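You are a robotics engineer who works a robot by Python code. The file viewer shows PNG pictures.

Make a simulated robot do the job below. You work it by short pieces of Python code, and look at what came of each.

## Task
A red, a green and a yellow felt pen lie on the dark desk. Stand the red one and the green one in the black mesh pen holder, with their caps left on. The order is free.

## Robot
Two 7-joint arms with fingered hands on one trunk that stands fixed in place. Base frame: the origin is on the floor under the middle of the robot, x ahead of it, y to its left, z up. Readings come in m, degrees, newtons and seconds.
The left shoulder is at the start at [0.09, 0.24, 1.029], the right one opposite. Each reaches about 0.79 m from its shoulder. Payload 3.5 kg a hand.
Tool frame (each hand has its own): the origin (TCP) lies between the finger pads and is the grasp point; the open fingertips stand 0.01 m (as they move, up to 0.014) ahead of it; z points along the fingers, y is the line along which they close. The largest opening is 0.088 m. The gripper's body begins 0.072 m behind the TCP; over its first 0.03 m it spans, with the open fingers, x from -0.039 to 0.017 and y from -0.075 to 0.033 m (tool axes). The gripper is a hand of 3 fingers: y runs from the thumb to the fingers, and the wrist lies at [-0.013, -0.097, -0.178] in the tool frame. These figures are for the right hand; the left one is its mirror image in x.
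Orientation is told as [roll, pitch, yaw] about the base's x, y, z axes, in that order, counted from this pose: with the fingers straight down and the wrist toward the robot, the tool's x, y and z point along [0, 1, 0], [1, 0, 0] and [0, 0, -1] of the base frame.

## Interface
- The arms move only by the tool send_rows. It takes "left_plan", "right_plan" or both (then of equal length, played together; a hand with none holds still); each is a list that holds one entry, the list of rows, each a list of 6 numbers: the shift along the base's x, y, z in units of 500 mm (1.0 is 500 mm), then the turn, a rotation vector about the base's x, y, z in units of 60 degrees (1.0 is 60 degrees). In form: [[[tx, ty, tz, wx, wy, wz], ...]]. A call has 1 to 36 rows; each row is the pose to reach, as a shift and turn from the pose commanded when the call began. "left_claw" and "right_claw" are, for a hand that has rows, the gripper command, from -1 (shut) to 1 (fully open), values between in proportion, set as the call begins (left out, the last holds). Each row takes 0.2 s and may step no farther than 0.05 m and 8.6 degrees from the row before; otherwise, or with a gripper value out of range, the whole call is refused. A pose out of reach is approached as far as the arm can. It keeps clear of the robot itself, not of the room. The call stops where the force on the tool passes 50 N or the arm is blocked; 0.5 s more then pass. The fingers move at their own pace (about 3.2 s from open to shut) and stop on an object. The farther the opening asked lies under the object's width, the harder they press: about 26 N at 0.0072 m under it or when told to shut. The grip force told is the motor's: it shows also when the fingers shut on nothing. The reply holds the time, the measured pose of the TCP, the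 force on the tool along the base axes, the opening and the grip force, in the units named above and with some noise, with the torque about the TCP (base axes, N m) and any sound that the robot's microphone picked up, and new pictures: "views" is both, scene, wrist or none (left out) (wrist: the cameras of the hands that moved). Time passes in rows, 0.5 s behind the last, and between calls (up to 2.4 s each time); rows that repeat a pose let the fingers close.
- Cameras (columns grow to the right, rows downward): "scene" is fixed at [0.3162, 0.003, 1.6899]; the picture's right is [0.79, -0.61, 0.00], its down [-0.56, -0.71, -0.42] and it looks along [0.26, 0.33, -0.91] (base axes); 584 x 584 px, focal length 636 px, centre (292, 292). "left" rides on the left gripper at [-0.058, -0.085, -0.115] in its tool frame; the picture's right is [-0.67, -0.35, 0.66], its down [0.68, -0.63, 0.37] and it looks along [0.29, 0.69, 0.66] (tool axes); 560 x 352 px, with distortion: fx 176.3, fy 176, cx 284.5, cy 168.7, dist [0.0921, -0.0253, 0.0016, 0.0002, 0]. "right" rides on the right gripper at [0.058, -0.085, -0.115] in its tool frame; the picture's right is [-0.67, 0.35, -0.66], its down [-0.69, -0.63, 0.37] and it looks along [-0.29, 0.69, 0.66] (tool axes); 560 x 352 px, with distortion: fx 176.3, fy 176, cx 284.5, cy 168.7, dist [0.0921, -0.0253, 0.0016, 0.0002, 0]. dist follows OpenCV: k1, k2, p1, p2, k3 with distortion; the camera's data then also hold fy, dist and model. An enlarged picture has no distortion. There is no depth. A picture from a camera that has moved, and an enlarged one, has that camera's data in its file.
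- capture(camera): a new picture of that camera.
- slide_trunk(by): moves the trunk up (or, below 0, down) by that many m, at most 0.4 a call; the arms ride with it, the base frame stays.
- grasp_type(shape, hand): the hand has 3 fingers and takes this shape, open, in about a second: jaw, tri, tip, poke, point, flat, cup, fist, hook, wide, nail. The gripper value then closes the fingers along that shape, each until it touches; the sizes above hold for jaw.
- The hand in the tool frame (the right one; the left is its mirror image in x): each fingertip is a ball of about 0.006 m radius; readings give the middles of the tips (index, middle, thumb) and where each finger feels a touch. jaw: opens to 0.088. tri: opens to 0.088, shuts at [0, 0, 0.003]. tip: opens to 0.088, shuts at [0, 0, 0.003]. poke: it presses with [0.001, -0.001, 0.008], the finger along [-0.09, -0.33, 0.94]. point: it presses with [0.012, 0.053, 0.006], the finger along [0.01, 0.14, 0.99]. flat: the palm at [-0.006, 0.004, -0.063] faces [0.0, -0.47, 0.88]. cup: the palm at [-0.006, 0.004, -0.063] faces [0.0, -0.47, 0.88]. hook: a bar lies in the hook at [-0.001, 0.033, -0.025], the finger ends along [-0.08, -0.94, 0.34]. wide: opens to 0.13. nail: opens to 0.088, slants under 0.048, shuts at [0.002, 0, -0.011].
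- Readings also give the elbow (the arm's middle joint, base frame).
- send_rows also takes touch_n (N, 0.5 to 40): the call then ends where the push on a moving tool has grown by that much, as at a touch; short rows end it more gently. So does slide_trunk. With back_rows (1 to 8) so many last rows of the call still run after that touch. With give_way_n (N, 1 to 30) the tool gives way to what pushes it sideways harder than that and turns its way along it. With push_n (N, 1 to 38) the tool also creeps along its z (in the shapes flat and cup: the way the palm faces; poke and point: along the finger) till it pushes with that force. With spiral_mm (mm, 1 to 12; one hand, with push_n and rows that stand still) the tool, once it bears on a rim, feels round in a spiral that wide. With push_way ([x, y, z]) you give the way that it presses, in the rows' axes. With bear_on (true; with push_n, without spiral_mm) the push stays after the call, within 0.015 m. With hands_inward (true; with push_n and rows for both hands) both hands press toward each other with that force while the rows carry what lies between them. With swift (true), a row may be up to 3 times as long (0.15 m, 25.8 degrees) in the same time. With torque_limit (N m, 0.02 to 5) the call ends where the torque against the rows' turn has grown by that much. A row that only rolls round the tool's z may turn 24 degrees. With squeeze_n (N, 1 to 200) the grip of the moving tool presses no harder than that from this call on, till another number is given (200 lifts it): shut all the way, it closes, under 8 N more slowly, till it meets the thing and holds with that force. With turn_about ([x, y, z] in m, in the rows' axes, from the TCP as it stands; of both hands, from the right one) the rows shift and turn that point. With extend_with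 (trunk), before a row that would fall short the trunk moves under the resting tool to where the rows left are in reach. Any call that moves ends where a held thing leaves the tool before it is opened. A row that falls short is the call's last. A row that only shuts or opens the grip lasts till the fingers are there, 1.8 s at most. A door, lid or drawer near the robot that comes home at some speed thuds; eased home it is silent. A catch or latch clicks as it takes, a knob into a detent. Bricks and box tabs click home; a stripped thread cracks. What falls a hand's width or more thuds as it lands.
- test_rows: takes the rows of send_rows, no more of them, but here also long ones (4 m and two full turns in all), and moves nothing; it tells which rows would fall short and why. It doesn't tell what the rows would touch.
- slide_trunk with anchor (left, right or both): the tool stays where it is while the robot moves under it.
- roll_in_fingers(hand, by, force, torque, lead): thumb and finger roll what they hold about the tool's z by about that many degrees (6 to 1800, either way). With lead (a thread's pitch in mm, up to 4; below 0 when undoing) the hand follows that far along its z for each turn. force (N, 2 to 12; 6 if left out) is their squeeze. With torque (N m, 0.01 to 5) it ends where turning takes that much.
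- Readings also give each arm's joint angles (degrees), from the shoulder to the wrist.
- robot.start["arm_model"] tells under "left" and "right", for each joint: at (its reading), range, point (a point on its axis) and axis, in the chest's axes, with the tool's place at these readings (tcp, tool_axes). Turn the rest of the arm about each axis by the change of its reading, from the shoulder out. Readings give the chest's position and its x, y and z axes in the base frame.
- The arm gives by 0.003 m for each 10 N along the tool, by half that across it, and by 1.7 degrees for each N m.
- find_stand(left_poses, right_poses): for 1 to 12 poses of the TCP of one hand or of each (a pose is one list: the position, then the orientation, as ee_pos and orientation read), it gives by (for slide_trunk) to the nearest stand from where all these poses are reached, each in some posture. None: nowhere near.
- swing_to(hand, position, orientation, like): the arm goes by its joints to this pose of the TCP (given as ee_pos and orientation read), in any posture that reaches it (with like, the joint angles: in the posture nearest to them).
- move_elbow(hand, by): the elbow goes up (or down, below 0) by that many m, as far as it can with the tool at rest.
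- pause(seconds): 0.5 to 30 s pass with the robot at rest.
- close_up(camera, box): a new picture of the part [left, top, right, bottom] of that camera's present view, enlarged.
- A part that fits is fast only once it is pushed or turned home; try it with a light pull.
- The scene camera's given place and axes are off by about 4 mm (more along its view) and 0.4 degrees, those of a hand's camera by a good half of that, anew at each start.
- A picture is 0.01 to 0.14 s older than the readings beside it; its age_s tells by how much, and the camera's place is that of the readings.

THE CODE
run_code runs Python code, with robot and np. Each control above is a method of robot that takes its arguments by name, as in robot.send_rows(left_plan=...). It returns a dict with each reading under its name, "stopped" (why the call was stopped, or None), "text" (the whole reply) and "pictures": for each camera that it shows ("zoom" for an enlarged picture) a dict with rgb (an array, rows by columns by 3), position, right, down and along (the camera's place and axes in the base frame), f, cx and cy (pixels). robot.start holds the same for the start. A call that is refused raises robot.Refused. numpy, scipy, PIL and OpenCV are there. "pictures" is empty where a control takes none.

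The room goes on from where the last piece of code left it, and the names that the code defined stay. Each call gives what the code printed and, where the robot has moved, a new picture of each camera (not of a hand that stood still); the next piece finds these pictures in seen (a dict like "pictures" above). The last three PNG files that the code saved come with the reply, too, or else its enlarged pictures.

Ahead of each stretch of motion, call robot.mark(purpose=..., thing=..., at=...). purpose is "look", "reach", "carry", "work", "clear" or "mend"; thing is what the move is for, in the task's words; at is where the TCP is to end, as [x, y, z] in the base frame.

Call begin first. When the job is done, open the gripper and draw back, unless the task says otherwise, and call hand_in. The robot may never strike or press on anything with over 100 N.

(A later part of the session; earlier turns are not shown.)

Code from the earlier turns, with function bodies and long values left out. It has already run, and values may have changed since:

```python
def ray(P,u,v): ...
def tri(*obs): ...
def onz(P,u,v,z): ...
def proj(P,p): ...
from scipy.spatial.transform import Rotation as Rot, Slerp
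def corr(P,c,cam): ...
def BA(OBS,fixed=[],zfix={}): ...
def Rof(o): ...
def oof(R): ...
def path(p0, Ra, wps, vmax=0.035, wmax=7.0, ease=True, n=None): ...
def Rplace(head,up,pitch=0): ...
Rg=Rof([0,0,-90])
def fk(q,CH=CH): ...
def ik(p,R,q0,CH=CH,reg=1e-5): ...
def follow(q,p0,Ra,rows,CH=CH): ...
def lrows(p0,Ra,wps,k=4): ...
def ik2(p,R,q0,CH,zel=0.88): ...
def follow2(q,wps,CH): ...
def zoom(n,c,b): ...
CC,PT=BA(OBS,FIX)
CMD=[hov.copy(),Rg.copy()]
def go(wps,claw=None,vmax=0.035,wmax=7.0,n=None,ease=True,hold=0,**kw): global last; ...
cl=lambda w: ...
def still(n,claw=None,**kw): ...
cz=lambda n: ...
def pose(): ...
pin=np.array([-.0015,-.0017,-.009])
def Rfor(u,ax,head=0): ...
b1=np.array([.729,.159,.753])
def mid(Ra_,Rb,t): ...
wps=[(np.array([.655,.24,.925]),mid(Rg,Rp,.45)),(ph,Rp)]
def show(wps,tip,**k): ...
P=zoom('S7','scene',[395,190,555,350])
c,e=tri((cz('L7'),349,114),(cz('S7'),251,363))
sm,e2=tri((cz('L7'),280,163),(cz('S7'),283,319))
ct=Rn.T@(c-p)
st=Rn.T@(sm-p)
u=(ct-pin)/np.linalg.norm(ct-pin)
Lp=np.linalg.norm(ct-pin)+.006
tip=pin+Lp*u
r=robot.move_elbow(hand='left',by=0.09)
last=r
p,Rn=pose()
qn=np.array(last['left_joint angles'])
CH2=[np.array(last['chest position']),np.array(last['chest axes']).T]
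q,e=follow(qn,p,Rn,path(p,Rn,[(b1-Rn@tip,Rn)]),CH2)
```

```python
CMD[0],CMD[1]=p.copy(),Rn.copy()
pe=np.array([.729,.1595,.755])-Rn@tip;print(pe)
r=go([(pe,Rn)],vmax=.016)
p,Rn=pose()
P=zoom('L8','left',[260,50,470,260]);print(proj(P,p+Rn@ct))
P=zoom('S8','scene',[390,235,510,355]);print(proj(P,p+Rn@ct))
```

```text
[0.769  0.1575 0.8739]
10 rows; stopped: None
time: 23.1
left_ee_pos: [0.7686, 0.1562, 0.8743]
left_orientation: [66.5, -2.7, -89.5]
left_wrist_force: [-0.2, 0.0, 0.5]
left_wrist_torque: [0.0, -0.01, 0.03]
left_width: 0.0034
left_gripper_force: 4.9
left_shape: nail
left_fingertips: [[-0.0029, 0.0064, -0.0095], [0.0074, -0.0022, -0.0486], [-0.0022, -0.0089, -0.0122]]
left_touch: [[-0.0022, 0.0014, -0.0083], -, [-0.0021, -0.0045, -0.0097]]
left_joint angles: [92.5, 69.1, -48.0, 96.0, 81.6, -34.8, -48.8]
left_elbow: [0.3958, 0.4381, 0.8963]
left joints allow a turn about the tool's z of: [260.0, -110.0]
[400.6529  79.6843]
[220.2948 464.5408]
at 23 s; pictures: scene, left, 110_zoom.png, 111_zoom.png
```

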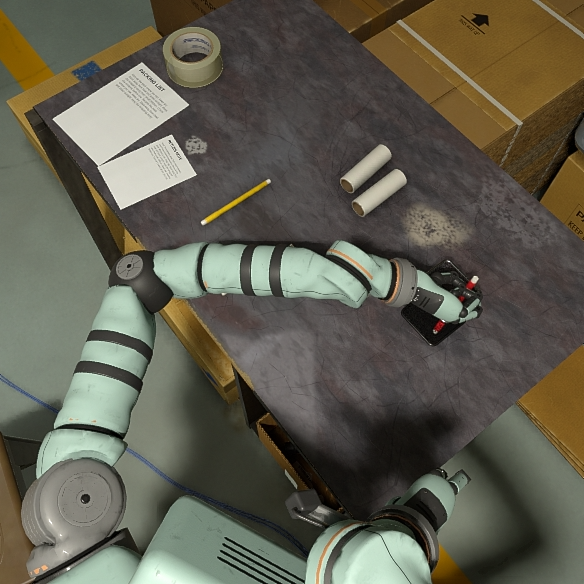

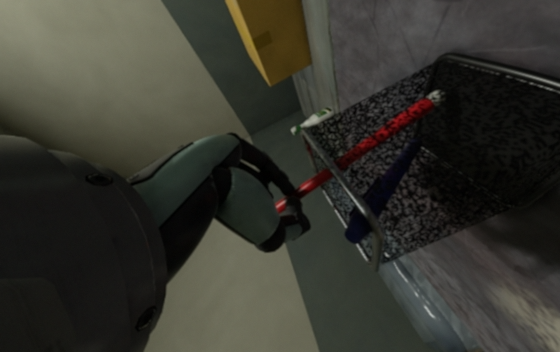

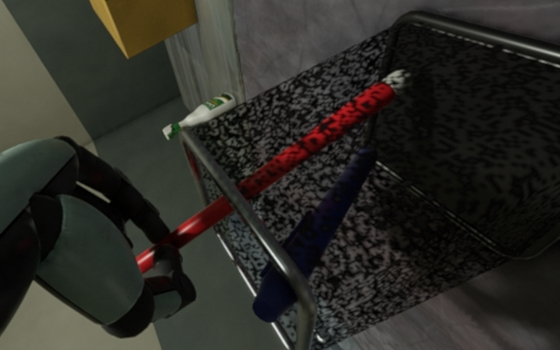

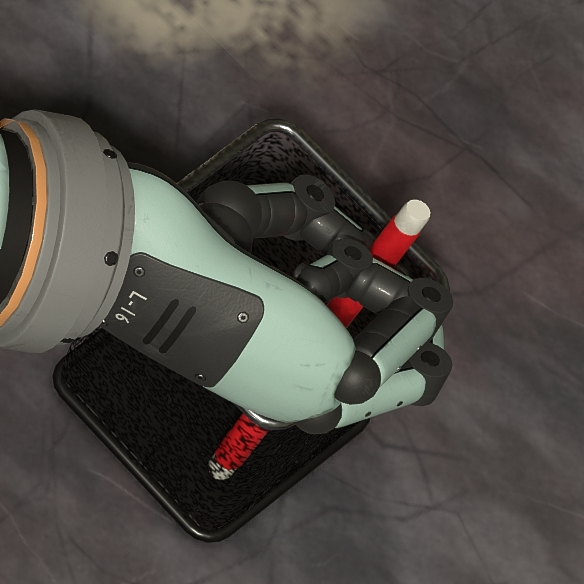

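```python
robot.mark(purpose='clear',thing='red felt pen',at=[float(x) for x in CMD[0]])
r=still(1,claw=cl(0.021))
P=zoom('L9','left',[260,50,470,260])
P=zoom('S9','scene',[390,235,510,355])
```

```text
1 rows; stopped: None
time: 24.5
left_ee_pos: [0.7687, 0.1562, 0.8744]
left_orientation: [66.4, -2.7, -89.5]
left_wrist_force: [-0.6, -0.6, -0.3]
left_mean force: [0.15, 0.11, 0.11]
left_wrist_torque: [0.01, 0.0, -0.03]
left_width: 0.0202
left_gripper_force: 0.1
left_shape: nail
left_fingertips: [[-0.0026, 0.0162, -0.0098], [0.007, -0.0029, -0.0404], [-0.002, -0.0172, -0.0107]]
left_joint angles: [92.5, 69.1, -48.0, 96.0, 81.8, -34.9, -48.9]
left_elbow: [0.3958, 0.4381, 0.8963]
left joints allow a turn about the tool's z of: [260.0, -110.0]
at 25 s; pictures: scene, left, 114_zoom.png, 115_zoom.png
```

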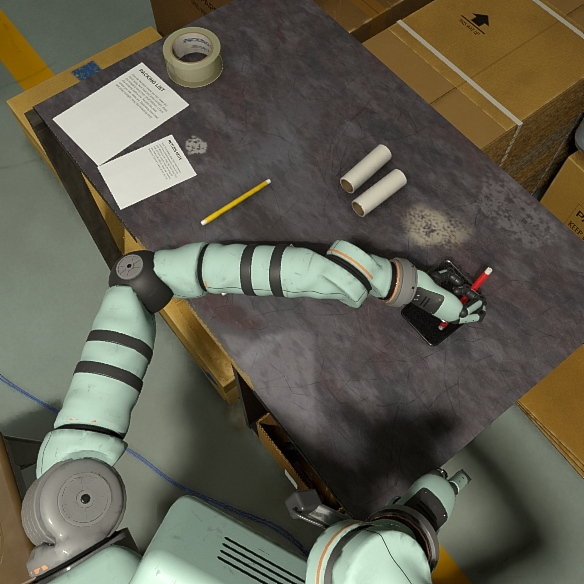

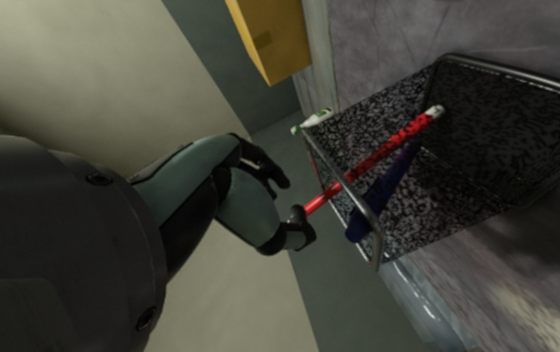

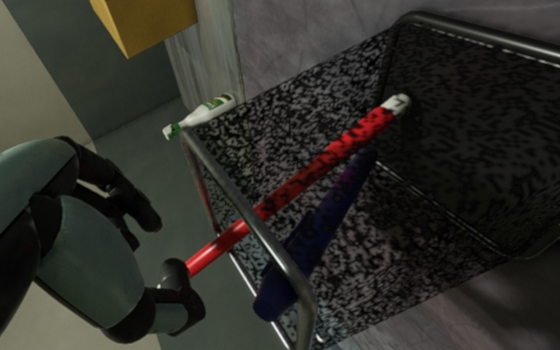

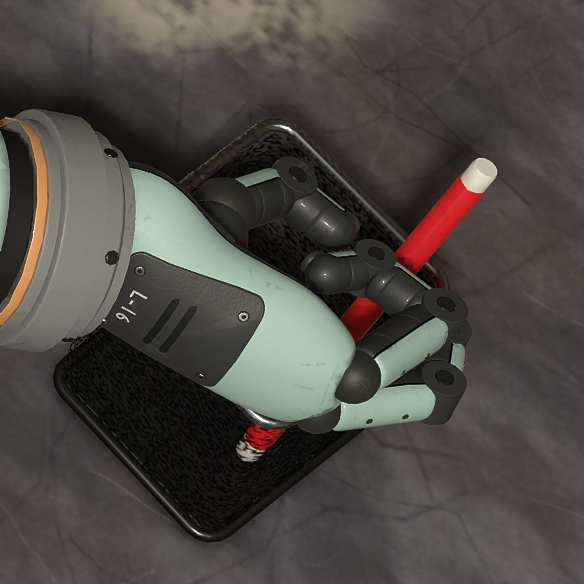

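```python
gf=onz(cz('green'),485,158,.7541);gc=onz(cz('green'),93,423,.7544);d=(gf-gc)/np.linalg.norm(gf-gc);gg=gf-0.024*d;print(gf,gc,gg)
print('red by the same way',onz(cz('red'),513,130,.7541))
Rn=CMD[1]
wps=[(np.array([.735,.175,.915]),mid(Rn,Rg,.12)),(np.array([.655,.34,.865]),mid(Rn,Rg,.7)),(np.array([gg[0],gg[1],.767]),Rg)]
def show2(wps,tip=np.zeros(3),**k):
    rows=path(CMD[0],CMD[1],wps,**k);q=np.array(last['left_joint angles']);CHn=[np.array(last['chest position']),np.array(last['chest axes']).T]
    for r_ in rows:
        p=CMD[0]+.5*np.array(r_[:3]);R_=Rot.from_rotvec(np.radians(60)*np.array(r_[3:])).as_matrix()@CMD[1]
        q,e=ik(p,R_,q,CHn)
        print(p.round(3),(p+R_@tip).round(3),q.round(0),round(e,4),fk(q,CHn)[2][3].round(3))
    print(robot.test_rows(left_plan=[rows])['text'])
show2(wps+[(np.array([gg[0],gg[1],.745]),Rg)],vmax=.03)
```

```text
[0.6467 0.4196 0.7541] [0.5084 0.4201 0.7544] [0.6227 0.4197 0.7542]
red by the same way [0.5768 0.3    0.7541]
[0.763 0.16  0.884] [0.763 0.16  0.884] [ 93.  70. -48.  96.  86. -37. -50.] 0.0 [0.393 0.441 0.902]
[0.749 0.165 0.904] [0.749 0.165 0.904] [ 96.  73. -48.  97.  93. -42. -49.] 0.0 [0.388 0.446 0.918]
[0.734 0.176 0.915] [0.734 0.176 0.915] [ 98.  76. -47.  98. 101. -47. -48.] 0.0 [0.379 0.453 0.931]
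[0.72  0.193 0.913] [0.72  0.193 0.913] [ 99.  78. -47.  97. 110. -53. -49.] 0.0 [0.37  0.461 0.939]
[0.706 0.216 0.909] [0.706 0.216 0.909] [ 98.  81. -46.  96. 119. -59. -50.] 0.0 [0.36  0.468 0.944]
[0.694 0.243 0.902] [0.694 0.243 0.902] [ 98.  84. -46.  93. 128. -65. -52.] 0.0 [0.349 0.476 0.948]
[0.682 0.271 0.893] [0.682 0.271 0.893] [ 97.  86. -46.  90. 136. -72. -53.] 0.0 [0.34  0.481 0.951]
[0.671 0.3   0.883] [0.671 0.3   0.883] [ 97.  87. -47.  86. 144. -80. -53.] 0.0 [0.334 0.485 0.953]
[0.661 0.325 0.873] [0.661 0.325 0.873] [ 97.  88. -49.  81. 150. -88. -52.] 0.0 [0.332 0.486 0.954]
[0.652 0.347 0.861] [0.652 0.347 0.861] [ 97.  87. -50.  76. 155. -95. -51.] 0.0 [0.333 0.485 0.954]
[0.643 0.369 0.845] [0.643 0.369 0.845] [  96.   88.  -52.   72.  159. -101.  -51.] 0.0 [0.332 0.486 0.951]
[0.634 0.392 0.824] [0.634 0.392 0.824] [  94.   87.  -52.   68.  162. -106.  -51.] 0.0 [0.333 0.487 0.944]
[0.627 0.409 0.8  ] [0.627 0.409 0.8  ] [  88.   84.  -44.   63.  162. -115.  -48.] 0.0 [0.34  0.484 0.924]
[0.623 0.419 0.775] [0.623 0.419 0.775] [  85.   80.  -40.   58.  162. -122.  -44.] 0.0 [0.35  0.478 0.906]
[0.623 0.42  0.755] [0.623 0.42  0.755] [  83.   78.  -41.   57.  161. -121.  -46.] 0.0 [0.353 0.476 0.898]
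[0.623 0.42  0.745] [0.623 0.42  0.745] [  82.   78.  -41.   57.  160. -120.  -47.] 0.0 [0.353 0.476 0.893]
every row is in reach
left fingertips at the last pose, as now bent (base frame): [[0.62, 0.402, 0.755], [0.629, 0.421, 0.785], [0.62, 0.435, 0.756]]
at 25 s; pictures: scene
```

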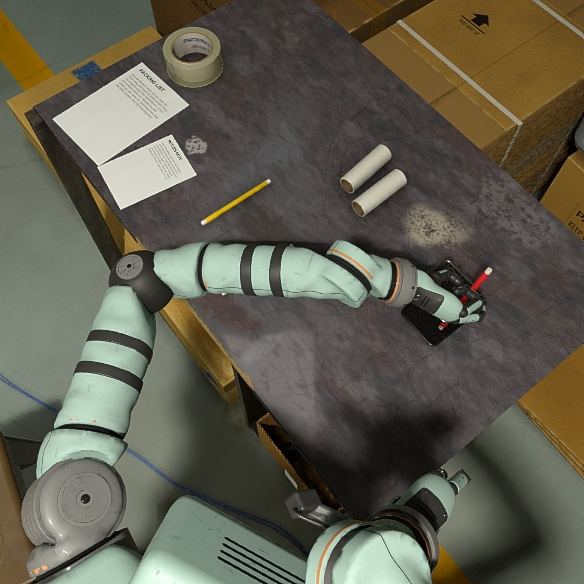

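```python
robot.mark(purpose='reach',thing='green felt pen',at=[float(gg[0]),float(gg[1]),0.746])
r=go(wps,vmax=.03)
p,Rn=pose()
P=zoom('L10','left',[260,70,450,260]);print(proj(P,gc),proj(P,gg))
P=zoom('S10','scene',[210,205,320,315])
```

```text
15 rows; stopped: None
time: 28.1
left_ee_pos: [0.6236, 0.4177, 0.7652]
left_orientation: [-0.4, -0.1, -90.2]
left_wrist_force: [-0.3, -0.1, -0.1]
left_wrist_torque: [0.0, -0.02, -0.02]
left_width: 0.0202
left_gripper_force: 0.0
left_shape: nail
left_fingertips: [[-0.0026, 0.0162, -0.0098], [0.007, -0.0029, -0.0404], [-0.002, -0.0172, -0.0107]]
left_joint angles: [87.1, 80.9, -46.8, 58.8, 164.0, -119.3, -45.8]
left_elbow: [0.3493, 0.4784, 0.9097]
left joints allow a turn about the tool's z of: [0.0, -180.0]
[404.6518  59.3881] [188.895  251.4146]
at 28 s; pictures: scene, left, 120_zoom.png, 121_zoom.png
```

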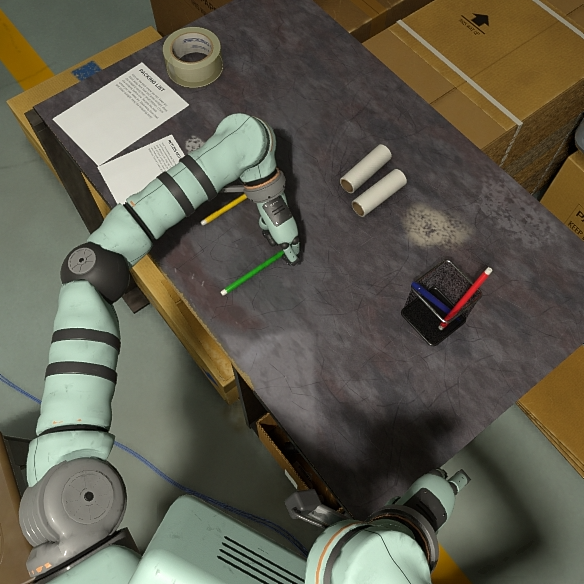

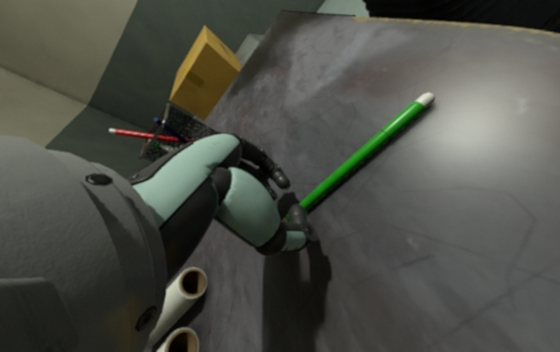

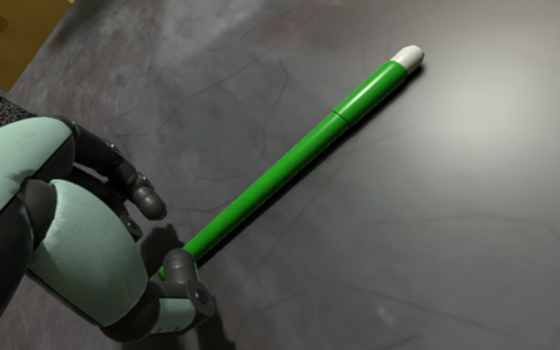

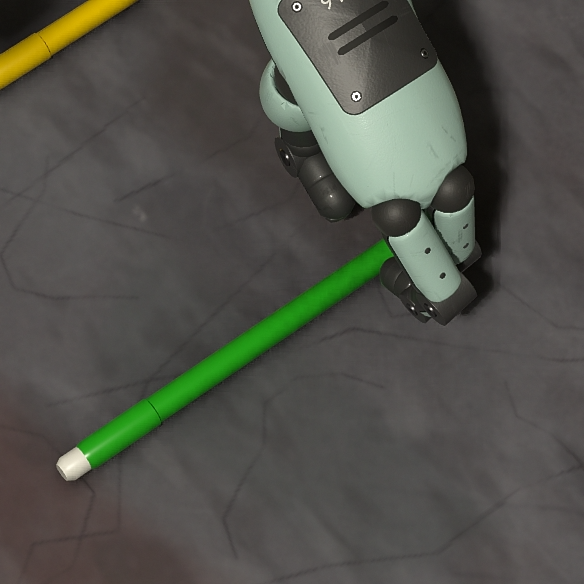

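```python
print(onz(cz('L10'),408,59,.7544),onz(cz('L10'),200,243,.7541))
CMD[0]=np.array(last['left_ee_pos'])+[0,0,.001]
r=go([([gg[0]+.0005,gg[1]-.0003,0.7455],Rg)],n=4,touch_n=3)
r=still(3,push_n=3)
```

```text
[0.5078 0.421  0.7544] [0.6157 0.4203 0.7541]
4 rows; stopped: None
time: 29.4
left_ee_pos: [0.6232, 0.4202, 0.7454]
left_orientation: [-0.4, -0.1, -90.2]
left_wrist_force: [0.2, -0.1, 0.1]
left_wrist_torque: [0.0, 0.01, -0.01]
left_width: 0.0202
left_gripper_force: 0.1
left_shape: nail
left_fingertips: [[-0.0026, 0.0162, -0.0098], [0.007, -0.0029, -0.0404], [-0.002, -0.0172, -0.0107]]
left_joint angles: [84.4, 80.3, -46.1, 58.9, 162.4, -117.0, -48.6]
left_elbow: [0.3485, 0.4795, 0.9052]
left joints allow a turn about the tool's z of: [10.0, -180.0]
3 rows; stopped: None
time: 30.5
left_ee_pos: [0.6232, 0.4201, 0.7454]
left_orientation: [-0.4, -0.1, -90.2]
left_wrist_force: [0.1, 1.4, 3.3]
left_mean force: [0.18, -0.04, 1.49]
left_wrist_torque: [-0.02, 0.04, 0.02]
left_width: 0.0212
left_gripper_force: 0.1
left_shape: nail
left_fingertips: [[-0.0018, 0.0159, -0.0115], [0.007, -0.0029, -0.0404], [-0.0024, -0.0161, -0.0117]]
left_touch: [[-0.0049, 0.013, -0.0057], -, [0.0002, -0.0135, -0.005]]
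left_joint angles: [84.4, 80.1, -46.1, 58.6, 162.2, -117.0, -48.8]
left_elbow: [0.3458, 0.4812, 0.9005]
left joints allow a turn about the tool's z of: [10.0, -180.0]
at 30 s; pictures: scene, left
```

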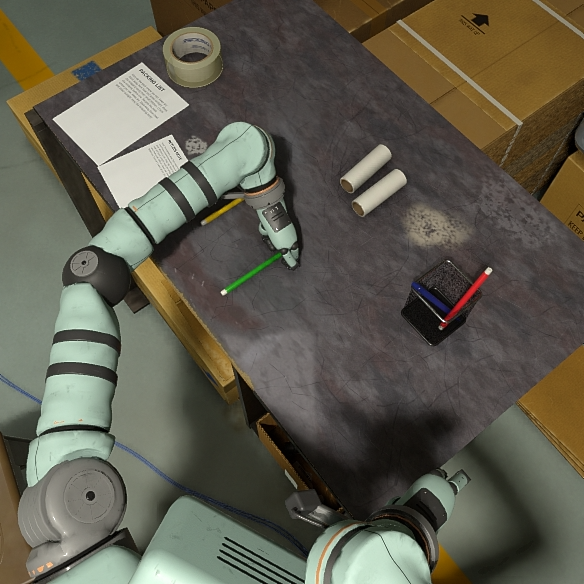

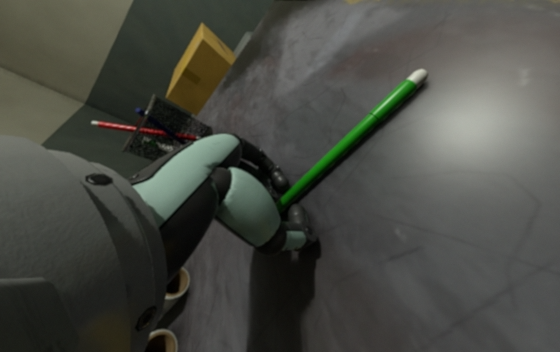

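```python
r=still(6,claw=-1,squeeze_n=5,push_n=3)
if r['left_width']>0.002 and r['left_gripper_force']>3:
    robot.mark(purpose='carry',thing='green felt pen',at=[0.772,0.2,0.875])
    w=[(CMD[0]+[0,0,.04],Rg)]
    t=robot.test_rows(left_plan=[path(CMD[0],CMD[1],w,n=5,ease=False)])['text'];print(t)
    if t.startswith('every'):
        r=go(w,n=5,ease=False)
        P=zoom('L11','left',[260,50,450,240])
        P=zoom('S11','scene',[205,200,315,310])
        P=zoom('H11','scene',[390,245,500,355])
```

```text
6 rows; stopped: None
time: 32.8
left_ee_pos: [0.6231, 0.4203, 0.745]
left_orientation: [-0.4, -0.1, -90.2]
left_wrist_force: [-0.9, -0.8, 2.8]
left_mean force: [-0.08, -0.34, 2.46]
left_wrist_torque: [0.03, 0.02, -0.03]
left_width: 0.0055
left_gripper_force: 4.4
left_shape: nail
left_fingertips: [[-0.0027, 0.0066, -0.0116], [0.0072, -0.0018, -0.0474], [-0.0018, -0.0103, -0.0119]]
left_touch: [[-0.0046, 0.0054, -0.0082], -, [-0.0018, -0.006, -0.0101]]
left_joint angles: [84.3, 80.1, -46.0, 58.5, 162.2, -116.9, -48.8]
left_elbow: [0.3458, 0.4812, 0.9005]
left joints allow a turn about the tool's z of: [10.0, -180.0]
every row is in reach
left fingertips at the last pose, as now bent (base frame): [[0.619, 0.414, 0.794], [0.629, 0.422, 0.832], [0.62, 0.43, 0.796]]
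5 rows; stopped: None
time: 34.2
left_ee_pos: [0.6227, 0.4211, 0.7833]
left_orientation: [0.0, 0.0, -90.1]
left_wrist_force: [-0.1, 0.3, -0.2]
left_wrist_torque: [0.0, -0.03, 0.01]
left_width: 0.0047
left_gripper_force: 4.7
left_shape: nail
left_fingertips: [[-0.0027, 0.0066, -0.0116], [0.0072, -0.0018, -0.0474], [-0.0018, -0.0103, -0.0119]]
left_touch: [[-0.0011, 0.0022, -0.0068], -, [-0.0015, -0.0054, -0.007]]
left_joint angles: [88.0, 80.7, -43.2, 58.1, 164.5, -124.1, -41.5]
left_elbow: [0.35, 0.4822, 0.9135]
left joints allow a turn about the tool's z of: [0.0, -170.0]
at 34 s; pictures: scene, left, 129_zoom.png, 130_zoom.png, 131_zoom.png
```

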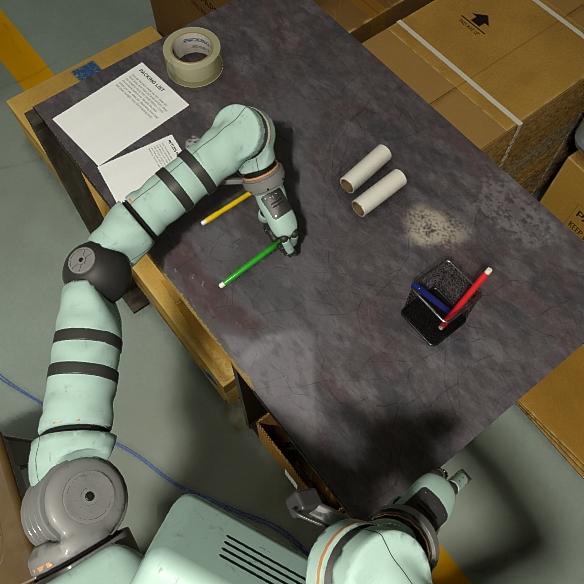

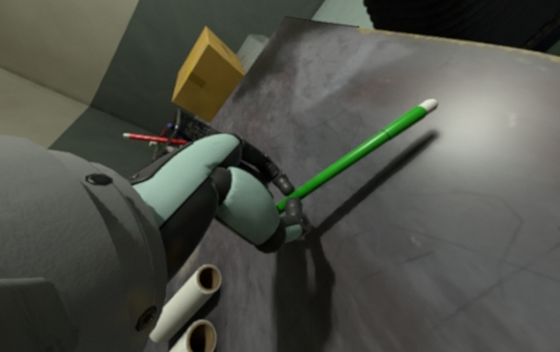

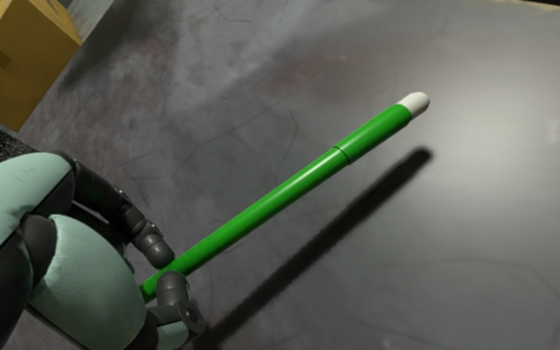

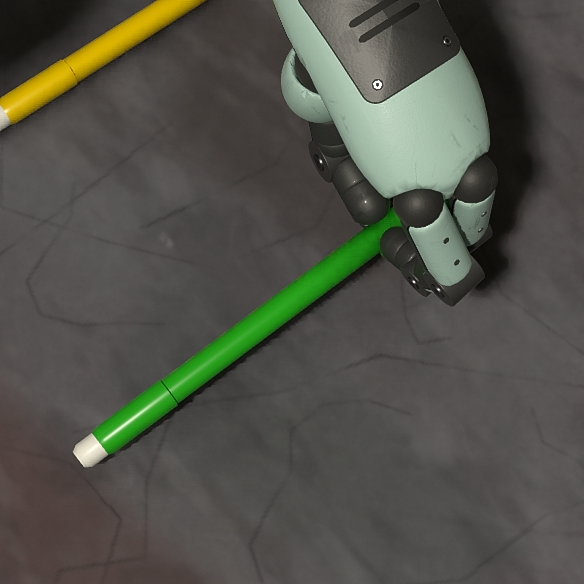

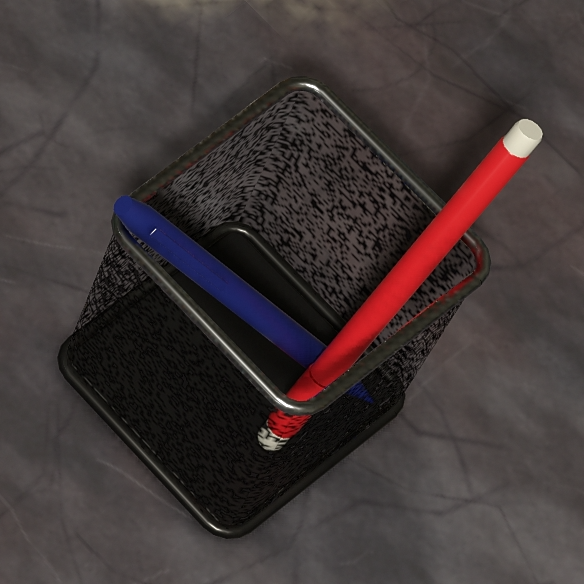

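```python
p,Rn=pose()
c,e=tri((cz('L11'),415,104),(cz('S11'),90,450));print(c,e)
ct=Rn.T@(c-p);pin=np.array([-.0015,-.0017,-.008]);u=(ct-pin)/np.linalg.norm(ct-pin);Lp=np.linalg.norm(ct-pin)+.008;tip=pin+Lp*u;print(u,Lp)
ax=np.array([np.sin(np.radians(13)),0,np.cos(np.radians(13))]);b2=np.array([.737,.202,.753])
Rp=Rfor(u,ax);ph=b2+.125*ax-Rp@tip
wps=[(np.array([.685,.335,.93]),mid(Rg,Rp,.5)),(ph,Rp)]
show2(wps+[(b2-Rp@tip,Rp)],tip,vmax=.03)
```

```text
[0.5105 0.4279 0.7675] [0.0008 0.0008]
[-0.9768 -0.0429  0.2097] 0.12135121664608556
[0.625 0.417 0.795] [0.506 0.423 0.774] [  86.   79.  -36.   58.  162. -126.  -39.] 0.0 [0.355 0.476 0.907]
[0.631 0.408 0.817] [0.513 0.415 0.788] [  86.   80.  -34.   61.  160. -123.  -39.] 0.0 [0.351 0.479 0.913]
[0.639 0.396 0.844] [0.524 0.402 0.805] [  87.   81.  -31.   65.  157. -119.  -40.] 0.0 [0.349 0.48  0.919]
[0.649 0.383 0.87 ] [0.538 0.389 0.82 ] [  89.   81.  -29.   67.  154. -116.  -41.] 0.0 [0.35  0.48  0.924]
[0.659 0.369 0.892] [0.554 0.374 0.832] [  90.   81.  -27.   70.  150. -111.  -42.] 0.0 [0.352 0.477 0.927]
[0.671 0.354 0.912] [0.571 0.358 0.843] [  91.   80.  -25.   72.  145. -107.  -43.] 0.0 [0.357 0.474 0.928]
[0.683 0.338 0.928] [0.59  0.342 0.85 ] [  92.   78.  -23.   74.  140. -103.  -45.] 0.0 [0.362 0.47  0.926]
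[0.698 0.319 0.941] [0.612 0.323 0.856] [ 93.  76. -22.  76. 135. -98. -47.] 0.0 [0.371 0.463 0.924]
[0.719 0.294 0.954] [0.641 0.297 0.862] [ 95.  72. -22.  76. 128. -93. -48.] 0.0 [0.386 0.449 0.921]
[0.742 0.266 0.966] [0.672 0.27  0.867] [ 98.  68. -23.  75. 121. -89. -50.] 0.0 [0.404 0.431 0.92 ]
[0.765 0.24  0.977] [0.704 0.243 0.872] [100.  63. -23.  73. 114. -84. -53.] 0.0 [0.419 0.412 0.918]
[0.785 0.218 0.985] [0.733 0.22  0.875] [101.  59. -23.  72. 108. -78. -57.] 0.0 [0.43  0.397 0.914]
[0.797 0.204 0.99 ] [0.755 0.206 0.876] [100.  57. -23.  73. 102. -73. -60.] 0.0 [0.435 0.388 0.907]
[0.8  0.2  0.99] [0.765 0.202 0.874] [ 98.  57. -22.  75.  99. -69. -62.] 0.0 [0.434 0.389 0.898]
[0.799 0.2   0.977] [0.764 0.202 0.861] [ 96.  57. -21.  77.  98. -68. -62.] 0.0 [0.431 0.394 0.889]
[0.795 0.2   0.951] [0.759 0.202 0.835] [ 91.  57. -21.  81.  97. -65. -62.] 0.0 [0.424 0.402 0.872]
[0.787 0.2   0.915] [0.751 0.202 0.799] [ 85.  58. -20.  86.  94. -61. -62.] 0.0 [0.412 0.412 0.848]
[0.777 0.2   0.884] [0.742 0.202 0.768] [ 80.  58. -19.  90.  91. -58. -62.] 0.0 [0.4   0.421 0.829]
[0.772 0.2   0.869] [0.737 0.202 0.753] [ 77.  58. -18.  92.  90. -56. -62.] 0.0 [0.394 0.425 0.82 ]
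every row is in reach
left fingertips at the last pose, as now bent (base frame): [[0.76, 0.194, 0.87], [0.731, 0.202, 0.894], [0.76, 0.21, 0.871]]
at 34 s; pictures: scene
```

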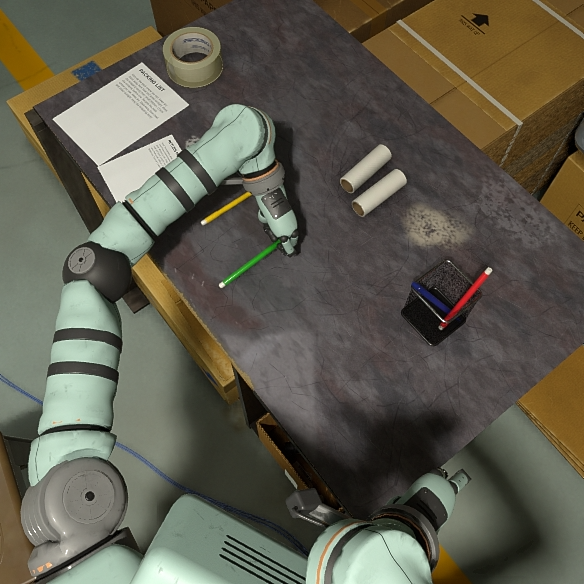

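```python
wps=[(np.array([.695,.34,.94]),mid(Rg,Rp,.53)),(ph,Rp)]
t=robot.test_rows(left_plan=[path(CMD[0],CMD[1],wps,vmax=.03)])['text'];print(t)
if t.startswith('every'):
    r=go(wps,vmax=.03)
    p,Rn=pose()
    P=zoom('L12','left',[290,30,500,240]);print(proj(P,p+Rn@ct))
    P=zoom('S12','scene',[385,180,545,340]);print(proj(P,p+Rn@ct),proj(P,p+Rn@(pin-.025*u)))
    show2([(b2-Rp@tip,Rp)],tip,vmax=.03)
```

```text
every row is in reach
left fingertips at the last pose, as now bent (base frame): [[0.788, 0.194, 0.992], [0.759, 0.202, 1.016], [0.788, 0.21, 0.992]]
15 rows; stopped: None
time: 37.7
left_ee_pos: [0.7988, 0.1994, 0.9884]
left_orientation: [65.0, -2.3, -89.0]
left_wrist_force: [-0.1, -0.6, 0.1]
left_wrist_torque: [0.0, 0.0, 0.0]
left_width: 0.004
left_gripper_force: 4.9
left_shape: nail
left_fingertips: [[-0.0038, 0.0067, -0.0108], [0.0072, -0.0018, -0.0474], [-0.0018, -0.0103, -0.0119]]
left_touch: [[-0.0009, 0.0014, -0.0083], -, [-0.0016, -0.0067, -0.0081]]
left_joint angles: [99.7, 59.9, -27.0, 76.5, 100.6, -64.7, -61.4]
left_elbow: [0.4255, 0.3992, 0.9123]
left joints allow a turn about the tool's z of: [200.0, -150.0]
[335.1475 128.0258]
[236.4413 306.2225] [389.406   74.6167]
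[0.798 0.2   0.983] [0.763 0.202 0.867] [ 98.  60. -27.  77. 101. -64. -63.] 0.0 [0.426 0.401 0.905]
[0.794 0.2   0.965] [0.759 0.202 0.849] [ 95.  60. -26.  80. 100. -62. -62.] 0.0 [0.421 0.408 0.894]
[0.789 0.2   0.942] [0.754 0.202 0.826] [ 91.  61. -26.  83.  98. -59. -62.] 0.0 [0.414 0.416 0.88 ]
[0.784 0.2   0.918] [0.748 0.202 0.802] [ 87.  62. -25.  86.  96. -56. -62.] 0.0 [0.406 0.423 0.866]
[0.778 0.2   0.895] [0.743 0.202 0.779] [ 83.  62. -25.  89.  94. -53. -62.] 0.0 [0.398 0.429 0.853]
[0.774 0.2   0.877] [0.739 0.202 0.761] [ 80.  62. -24.  91.  92. -51. -62.] 0.0 [0.392 0.433 0.843]
[0.772 0.2   0.869] [0.737 0.202 0.753] [ 79.  62. -24.  92.  91. -50. -63.] 0.0 [0.389 0.435 0.839]
every row is in reach
left fingertips at the last pose, as now bent (base frame): [[0.76, 0.194, 0.869], [0.731, 0.202, 0.894], [0.76, 0.21, 0.871]]
at 38 s; pictures: scene, left, 137_zoom.png, 138_zoom.png
```

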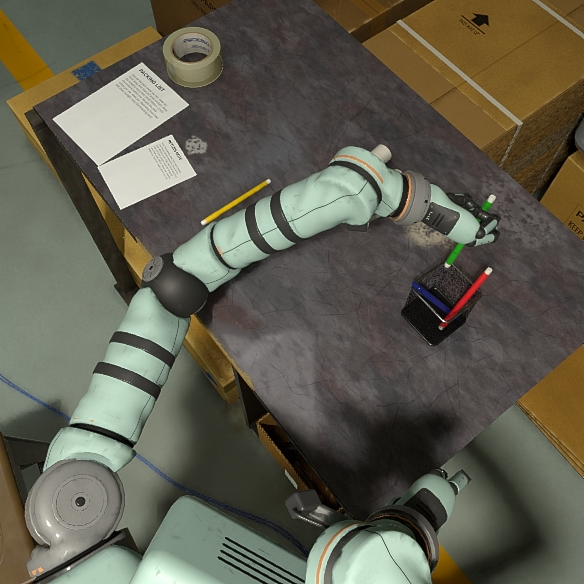

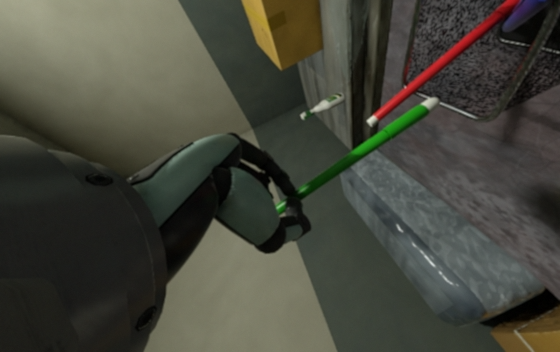

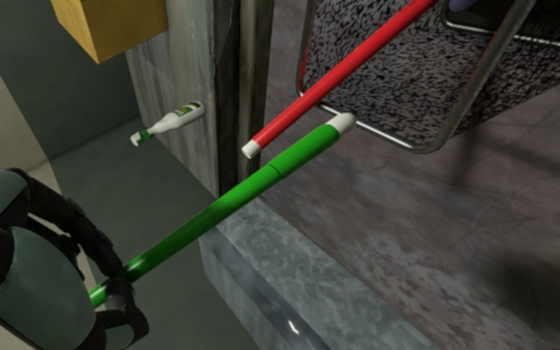

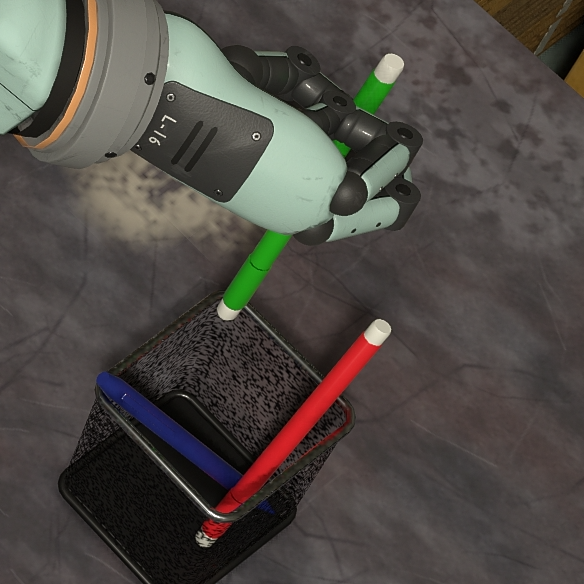

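```python
c,e=tri((cz('L12'),343,123),(cz('S12'),228,311));print(c,e)
print('FL',tri((cz('L12'),433,151),(cz('hold'),312,58)),'red top',tri((cz('L12'),251,149),(cz('S12'),377,333)))
ct=Rn.T@(c-p);u=(ct-pin)/np.linalg.norm(ct-pin);Lp=np.linalg.norm(ct-pin)+.006;tip=pin+Lp*u;print('axis',-Rn@u,'tip',p+Rn@tip,Lp)
```

```text
[0.7631 0.2022 0.8779] [0.0005 0.0005]
FL (array([0.7864, 0.2179, 0.8437]), array([0.0009, 0.0009])) red top (array([0.7984, 0.1577, 0.8851]), array([0.0006, 0.0006]))
axis [ 0.2398 -0.0102  0.9708] tip [0.7617 0.2023 0.8721] 0.12182156604612546
at 38 s; pictures: none, as the robot has not moved
```

```python
pe=CMD[0]+(np.array([.7365,.203,.7545])-(p+Rn@tip));print(pe)
r=go([(pe,CMD[1])],vmax=.016)
p,Rn=pose();print('tip',p+Rn@tip)
P=zoom('L13','left',[260,40,470,250]);print(proj(P,p+Rn@ct))
P=zoom('S13','scene',[385,230,505,350]);print(proj(P,p+Rn@ct))
```

```text
[0.7751 0.201  0.8735]
10 rows; stopped: None
time: 39.9
left_ee_pos: [0.7742, 0.2016, 0.8719]
left_orientation: [65.0, -2.4, -89.5]
left_wrist_force: [-0.1, 0.1, 0.3]
left_wrist_torque: [0.02, -0.01, 0.0]
left_width: 0.0039
left_gripper_force: 4.7
left_shape: nail
left_fingertips: [[-0.0038, 0.0067, -0.0108], [0.0072, -0.0018, -0.0474], [-0.0033, -0.0101, -0.012]]
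left_touch: [[-0.0021, 0.0011, -0.0063], -, [-0.0023, -0.0068, -0.0083]]
left_joint angles: [79.5, 62.2, -24.2, 91.8, 91.6, -51.2, -62.1]
left_elbow: [0.3891, 0.4344, 0.8436]
left joints allow a turn about the tool's z of: [260.0, -110.0]
tip [0.7371 0.2046 0.7556]
[397.5199 108.1322]
[166.2903 371.5134]
at 40 s; pictures: scene, left, 142_zoom.png, 143_zoom.png
```

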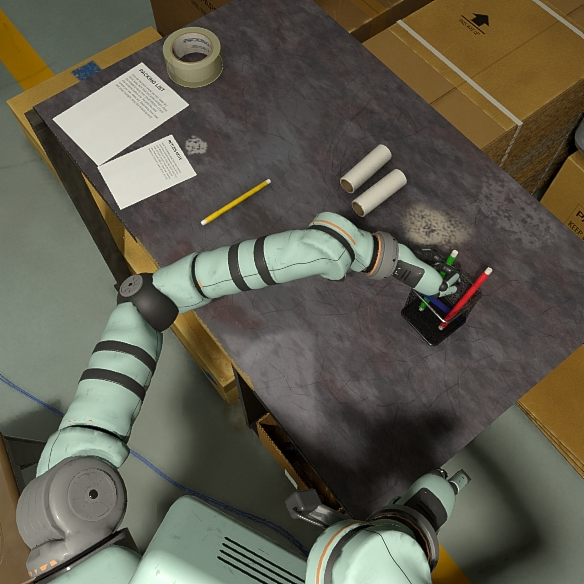

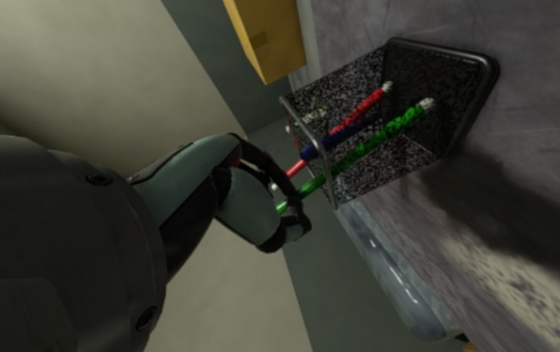

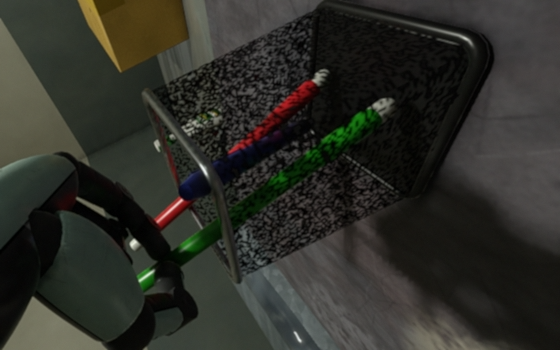

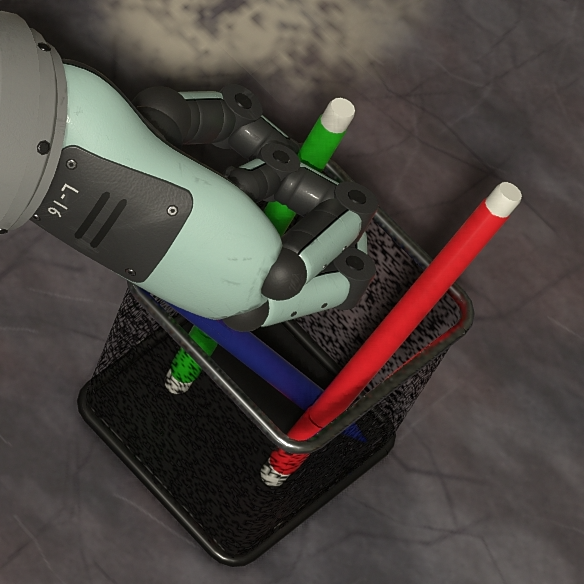

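```python
end=np.array([.64,.25,.98])
robot.mark(purpose='clear',thing='green felt pen',at=[float(x) for x in end])
r=still(1,claw=cl(0.021))
P=zoom('S14','scene',[385,230,505,350])
wps=[(CMD[0]+[-.04,.005,.045],CMD[1]),(end,mid(CMD[1],Rg,.15))]
show2(wps,vmax=.025)
```

```text
1 rows; stopped: None
time: 41.1
left_ee_pos: [0.7754, 0.2019, 0.8716]
left_orientation: [64.9, -2.4, -89.5]
left_wrist_force: [-0.6, -0.3, -0.2]
left_mean force: [0.14, 0.04, -0.06]
left_wrist_torque: [0.0, 0.02, -0.02]
left_width: 0.0215
left_gripper_force: 0.0
left_shape: nail
left_fingertips: [[-0.0026, 0.0161, -0.011], [0.0071, -0.003, -0.0412], [-0.0021, -0.0178, -0.0125]]
left_joint angles: [79.4, 62.3, -24.1, 91.7, 91.7, -51.2, -62.3]
left_elbow: [0.3886, 0.4366, 0.8425]
left joints allow a turn about the tool's z of: [260.0, -110.0]
[0.77  0.201 0.88 ] [0.77  0.201 0.88 ] [ 80.  63. -24.  92.  92. -52. -62.] 0.0 [0.39  0.436 0.844]
[0.76  0.202 0.893] [0.76  0.202 0.893] [ 80.  65. -24.  94.  93. -53. -59.] 0.0 [0.386 0.442 0.851]
[0.745 0.204 0.909] [0.745 0.204 0.909] [ 80.  67. -23.  97.  94. -54. -56.] 0.0 [0.379 0.451 0.861]
[0.729 0.207 0.924] [0.729 0.207 0.924] [ 81.  70. -22. 100.  96. -56. -52.] 0.0 [0.372 0.459 0.872]
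[0.713 0.212 0.937] [0.713 0.212 0.937] [ 82.  73. -22. 102.  99. -58. -49.] 0.0 [0.365 0.467 0.885]
[0.696 0.219 0.949] [0.696 0.219 0.949] [ 82.  77. -21. 104. 104. -61. -47.] 0.0 [0.355 0.475 0.898]
[0.679 0.227 0.96 ] [0.679 0.227 0.96 ] [ 82.  80. -19. 105. 108. -63. -46.] 0.0 [0.343 0.484 0.911]
[0.661 0.237 0.971] [0.661 0.237 0.971] [ 82.  84. -18. 107. 114. -65. -45.] 0.0 [0.329 0.492 0.923]
[0.647 0.246 0.977] [0.647 0.246 0.977] [ 81.  87. -16. 107. 118. -66. -44.] 0.0 [0.317 0.499 0.932]
[0.64 0.25 0.98] [0.64 0.25 0.98] [ 80.  88. -15. 108. 120. -67. -44.] 0.0 [0.311 0.502 0.936]
every row is in reach
left fingertips at the last pose, as now bent (base frame): [[0.629, 0.234, 0.984], [0.609, 0.253, 1.008], [0.628, 0.267, 0.983]]
at 41 s; pictures: scene, left, 146_zoom.png
```

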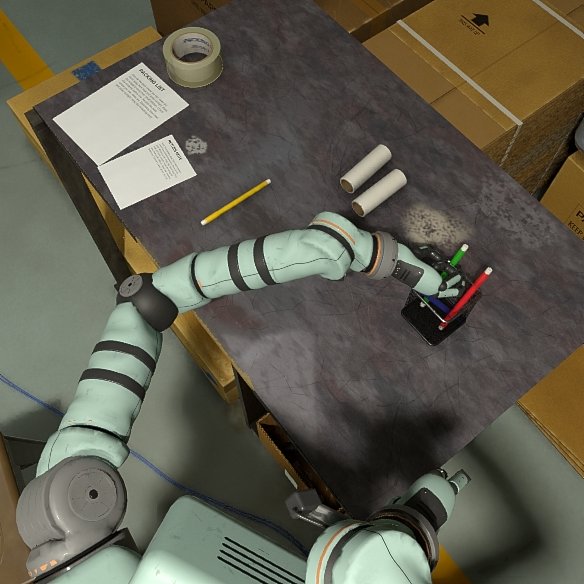

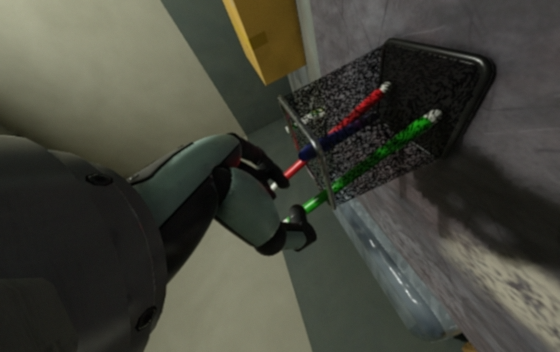

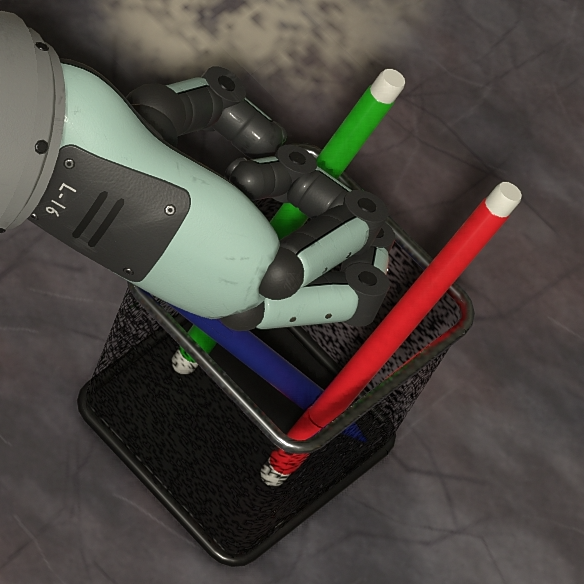

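```python
r=go(wps,claw=1,vmax=.022)
P=zoom('S15','scene',[385,230,505,350])
print(proj(P,PT['bNR']),proj(P,PT['NR']))
P=zoom('S16','scene',[40,10,430,400])
```

```text
11 rows; stopped: None
time: 43.6
left_ee_pos: [0.6389, 0.2498, 0.9786]
left_orientation: [55.7, -2.2, -89.1]
left_wrist_force: [-0.5, 0.6, -0.1]
left_wrist_torque: [0.03, 0.02, 0.01]
left_width: 0.0782
left_gripper_force: 0.0
left_shape: nail
left_fingertips: [[0.0001, 0.046, 0.0034], [0.0071, -0.0035, -0.0396], [-0.0008, -0.0498, 0.0014]]
left_joint angles: [79.6, 88.8, -14.4, 108.9, 118.9, -65.9, -43.6]
left_elbow: [0.306, 0.5034, 0.9401]
left joints allow a turn about the tool's z of: [210.0, -30.0]
[232.2194 561.0204] [298.3382 449.3885]
at 44 s; pictures: scene, left, 150_zoom.png, 151_zoom.png
```

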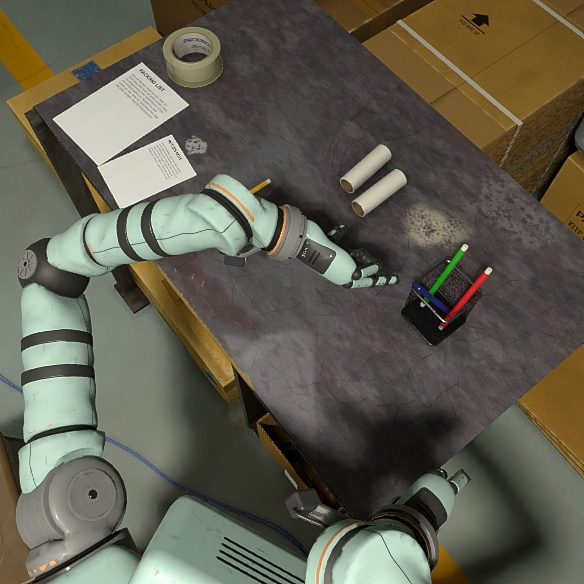

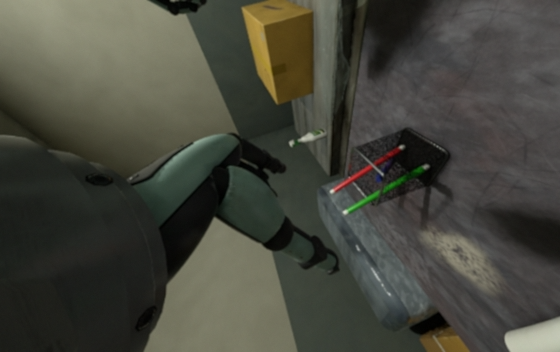

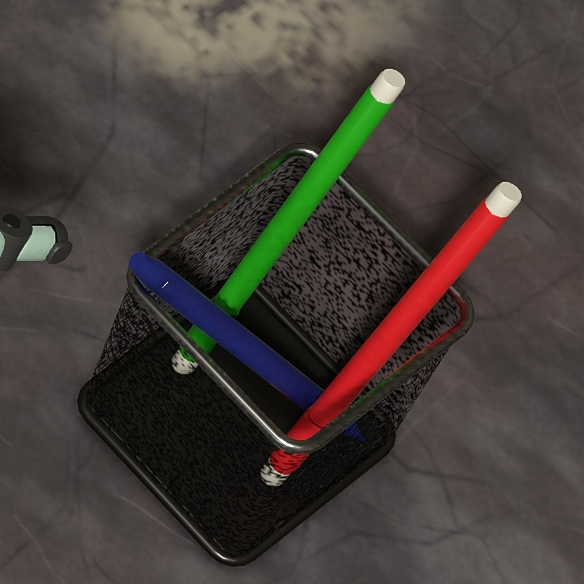

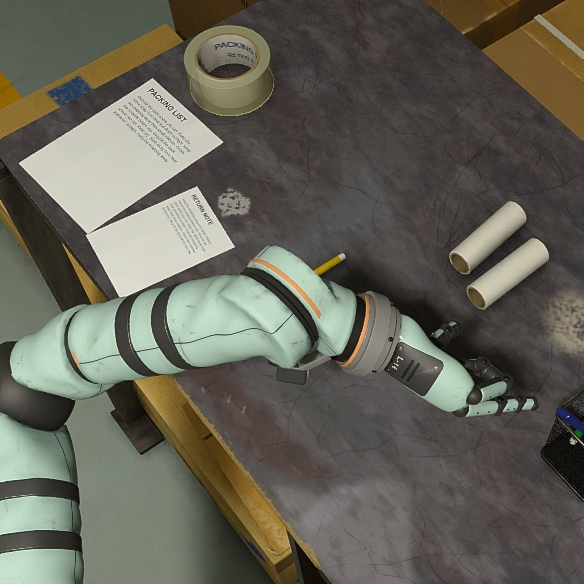

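Request:
hand_in()

```text
Handed in.
```

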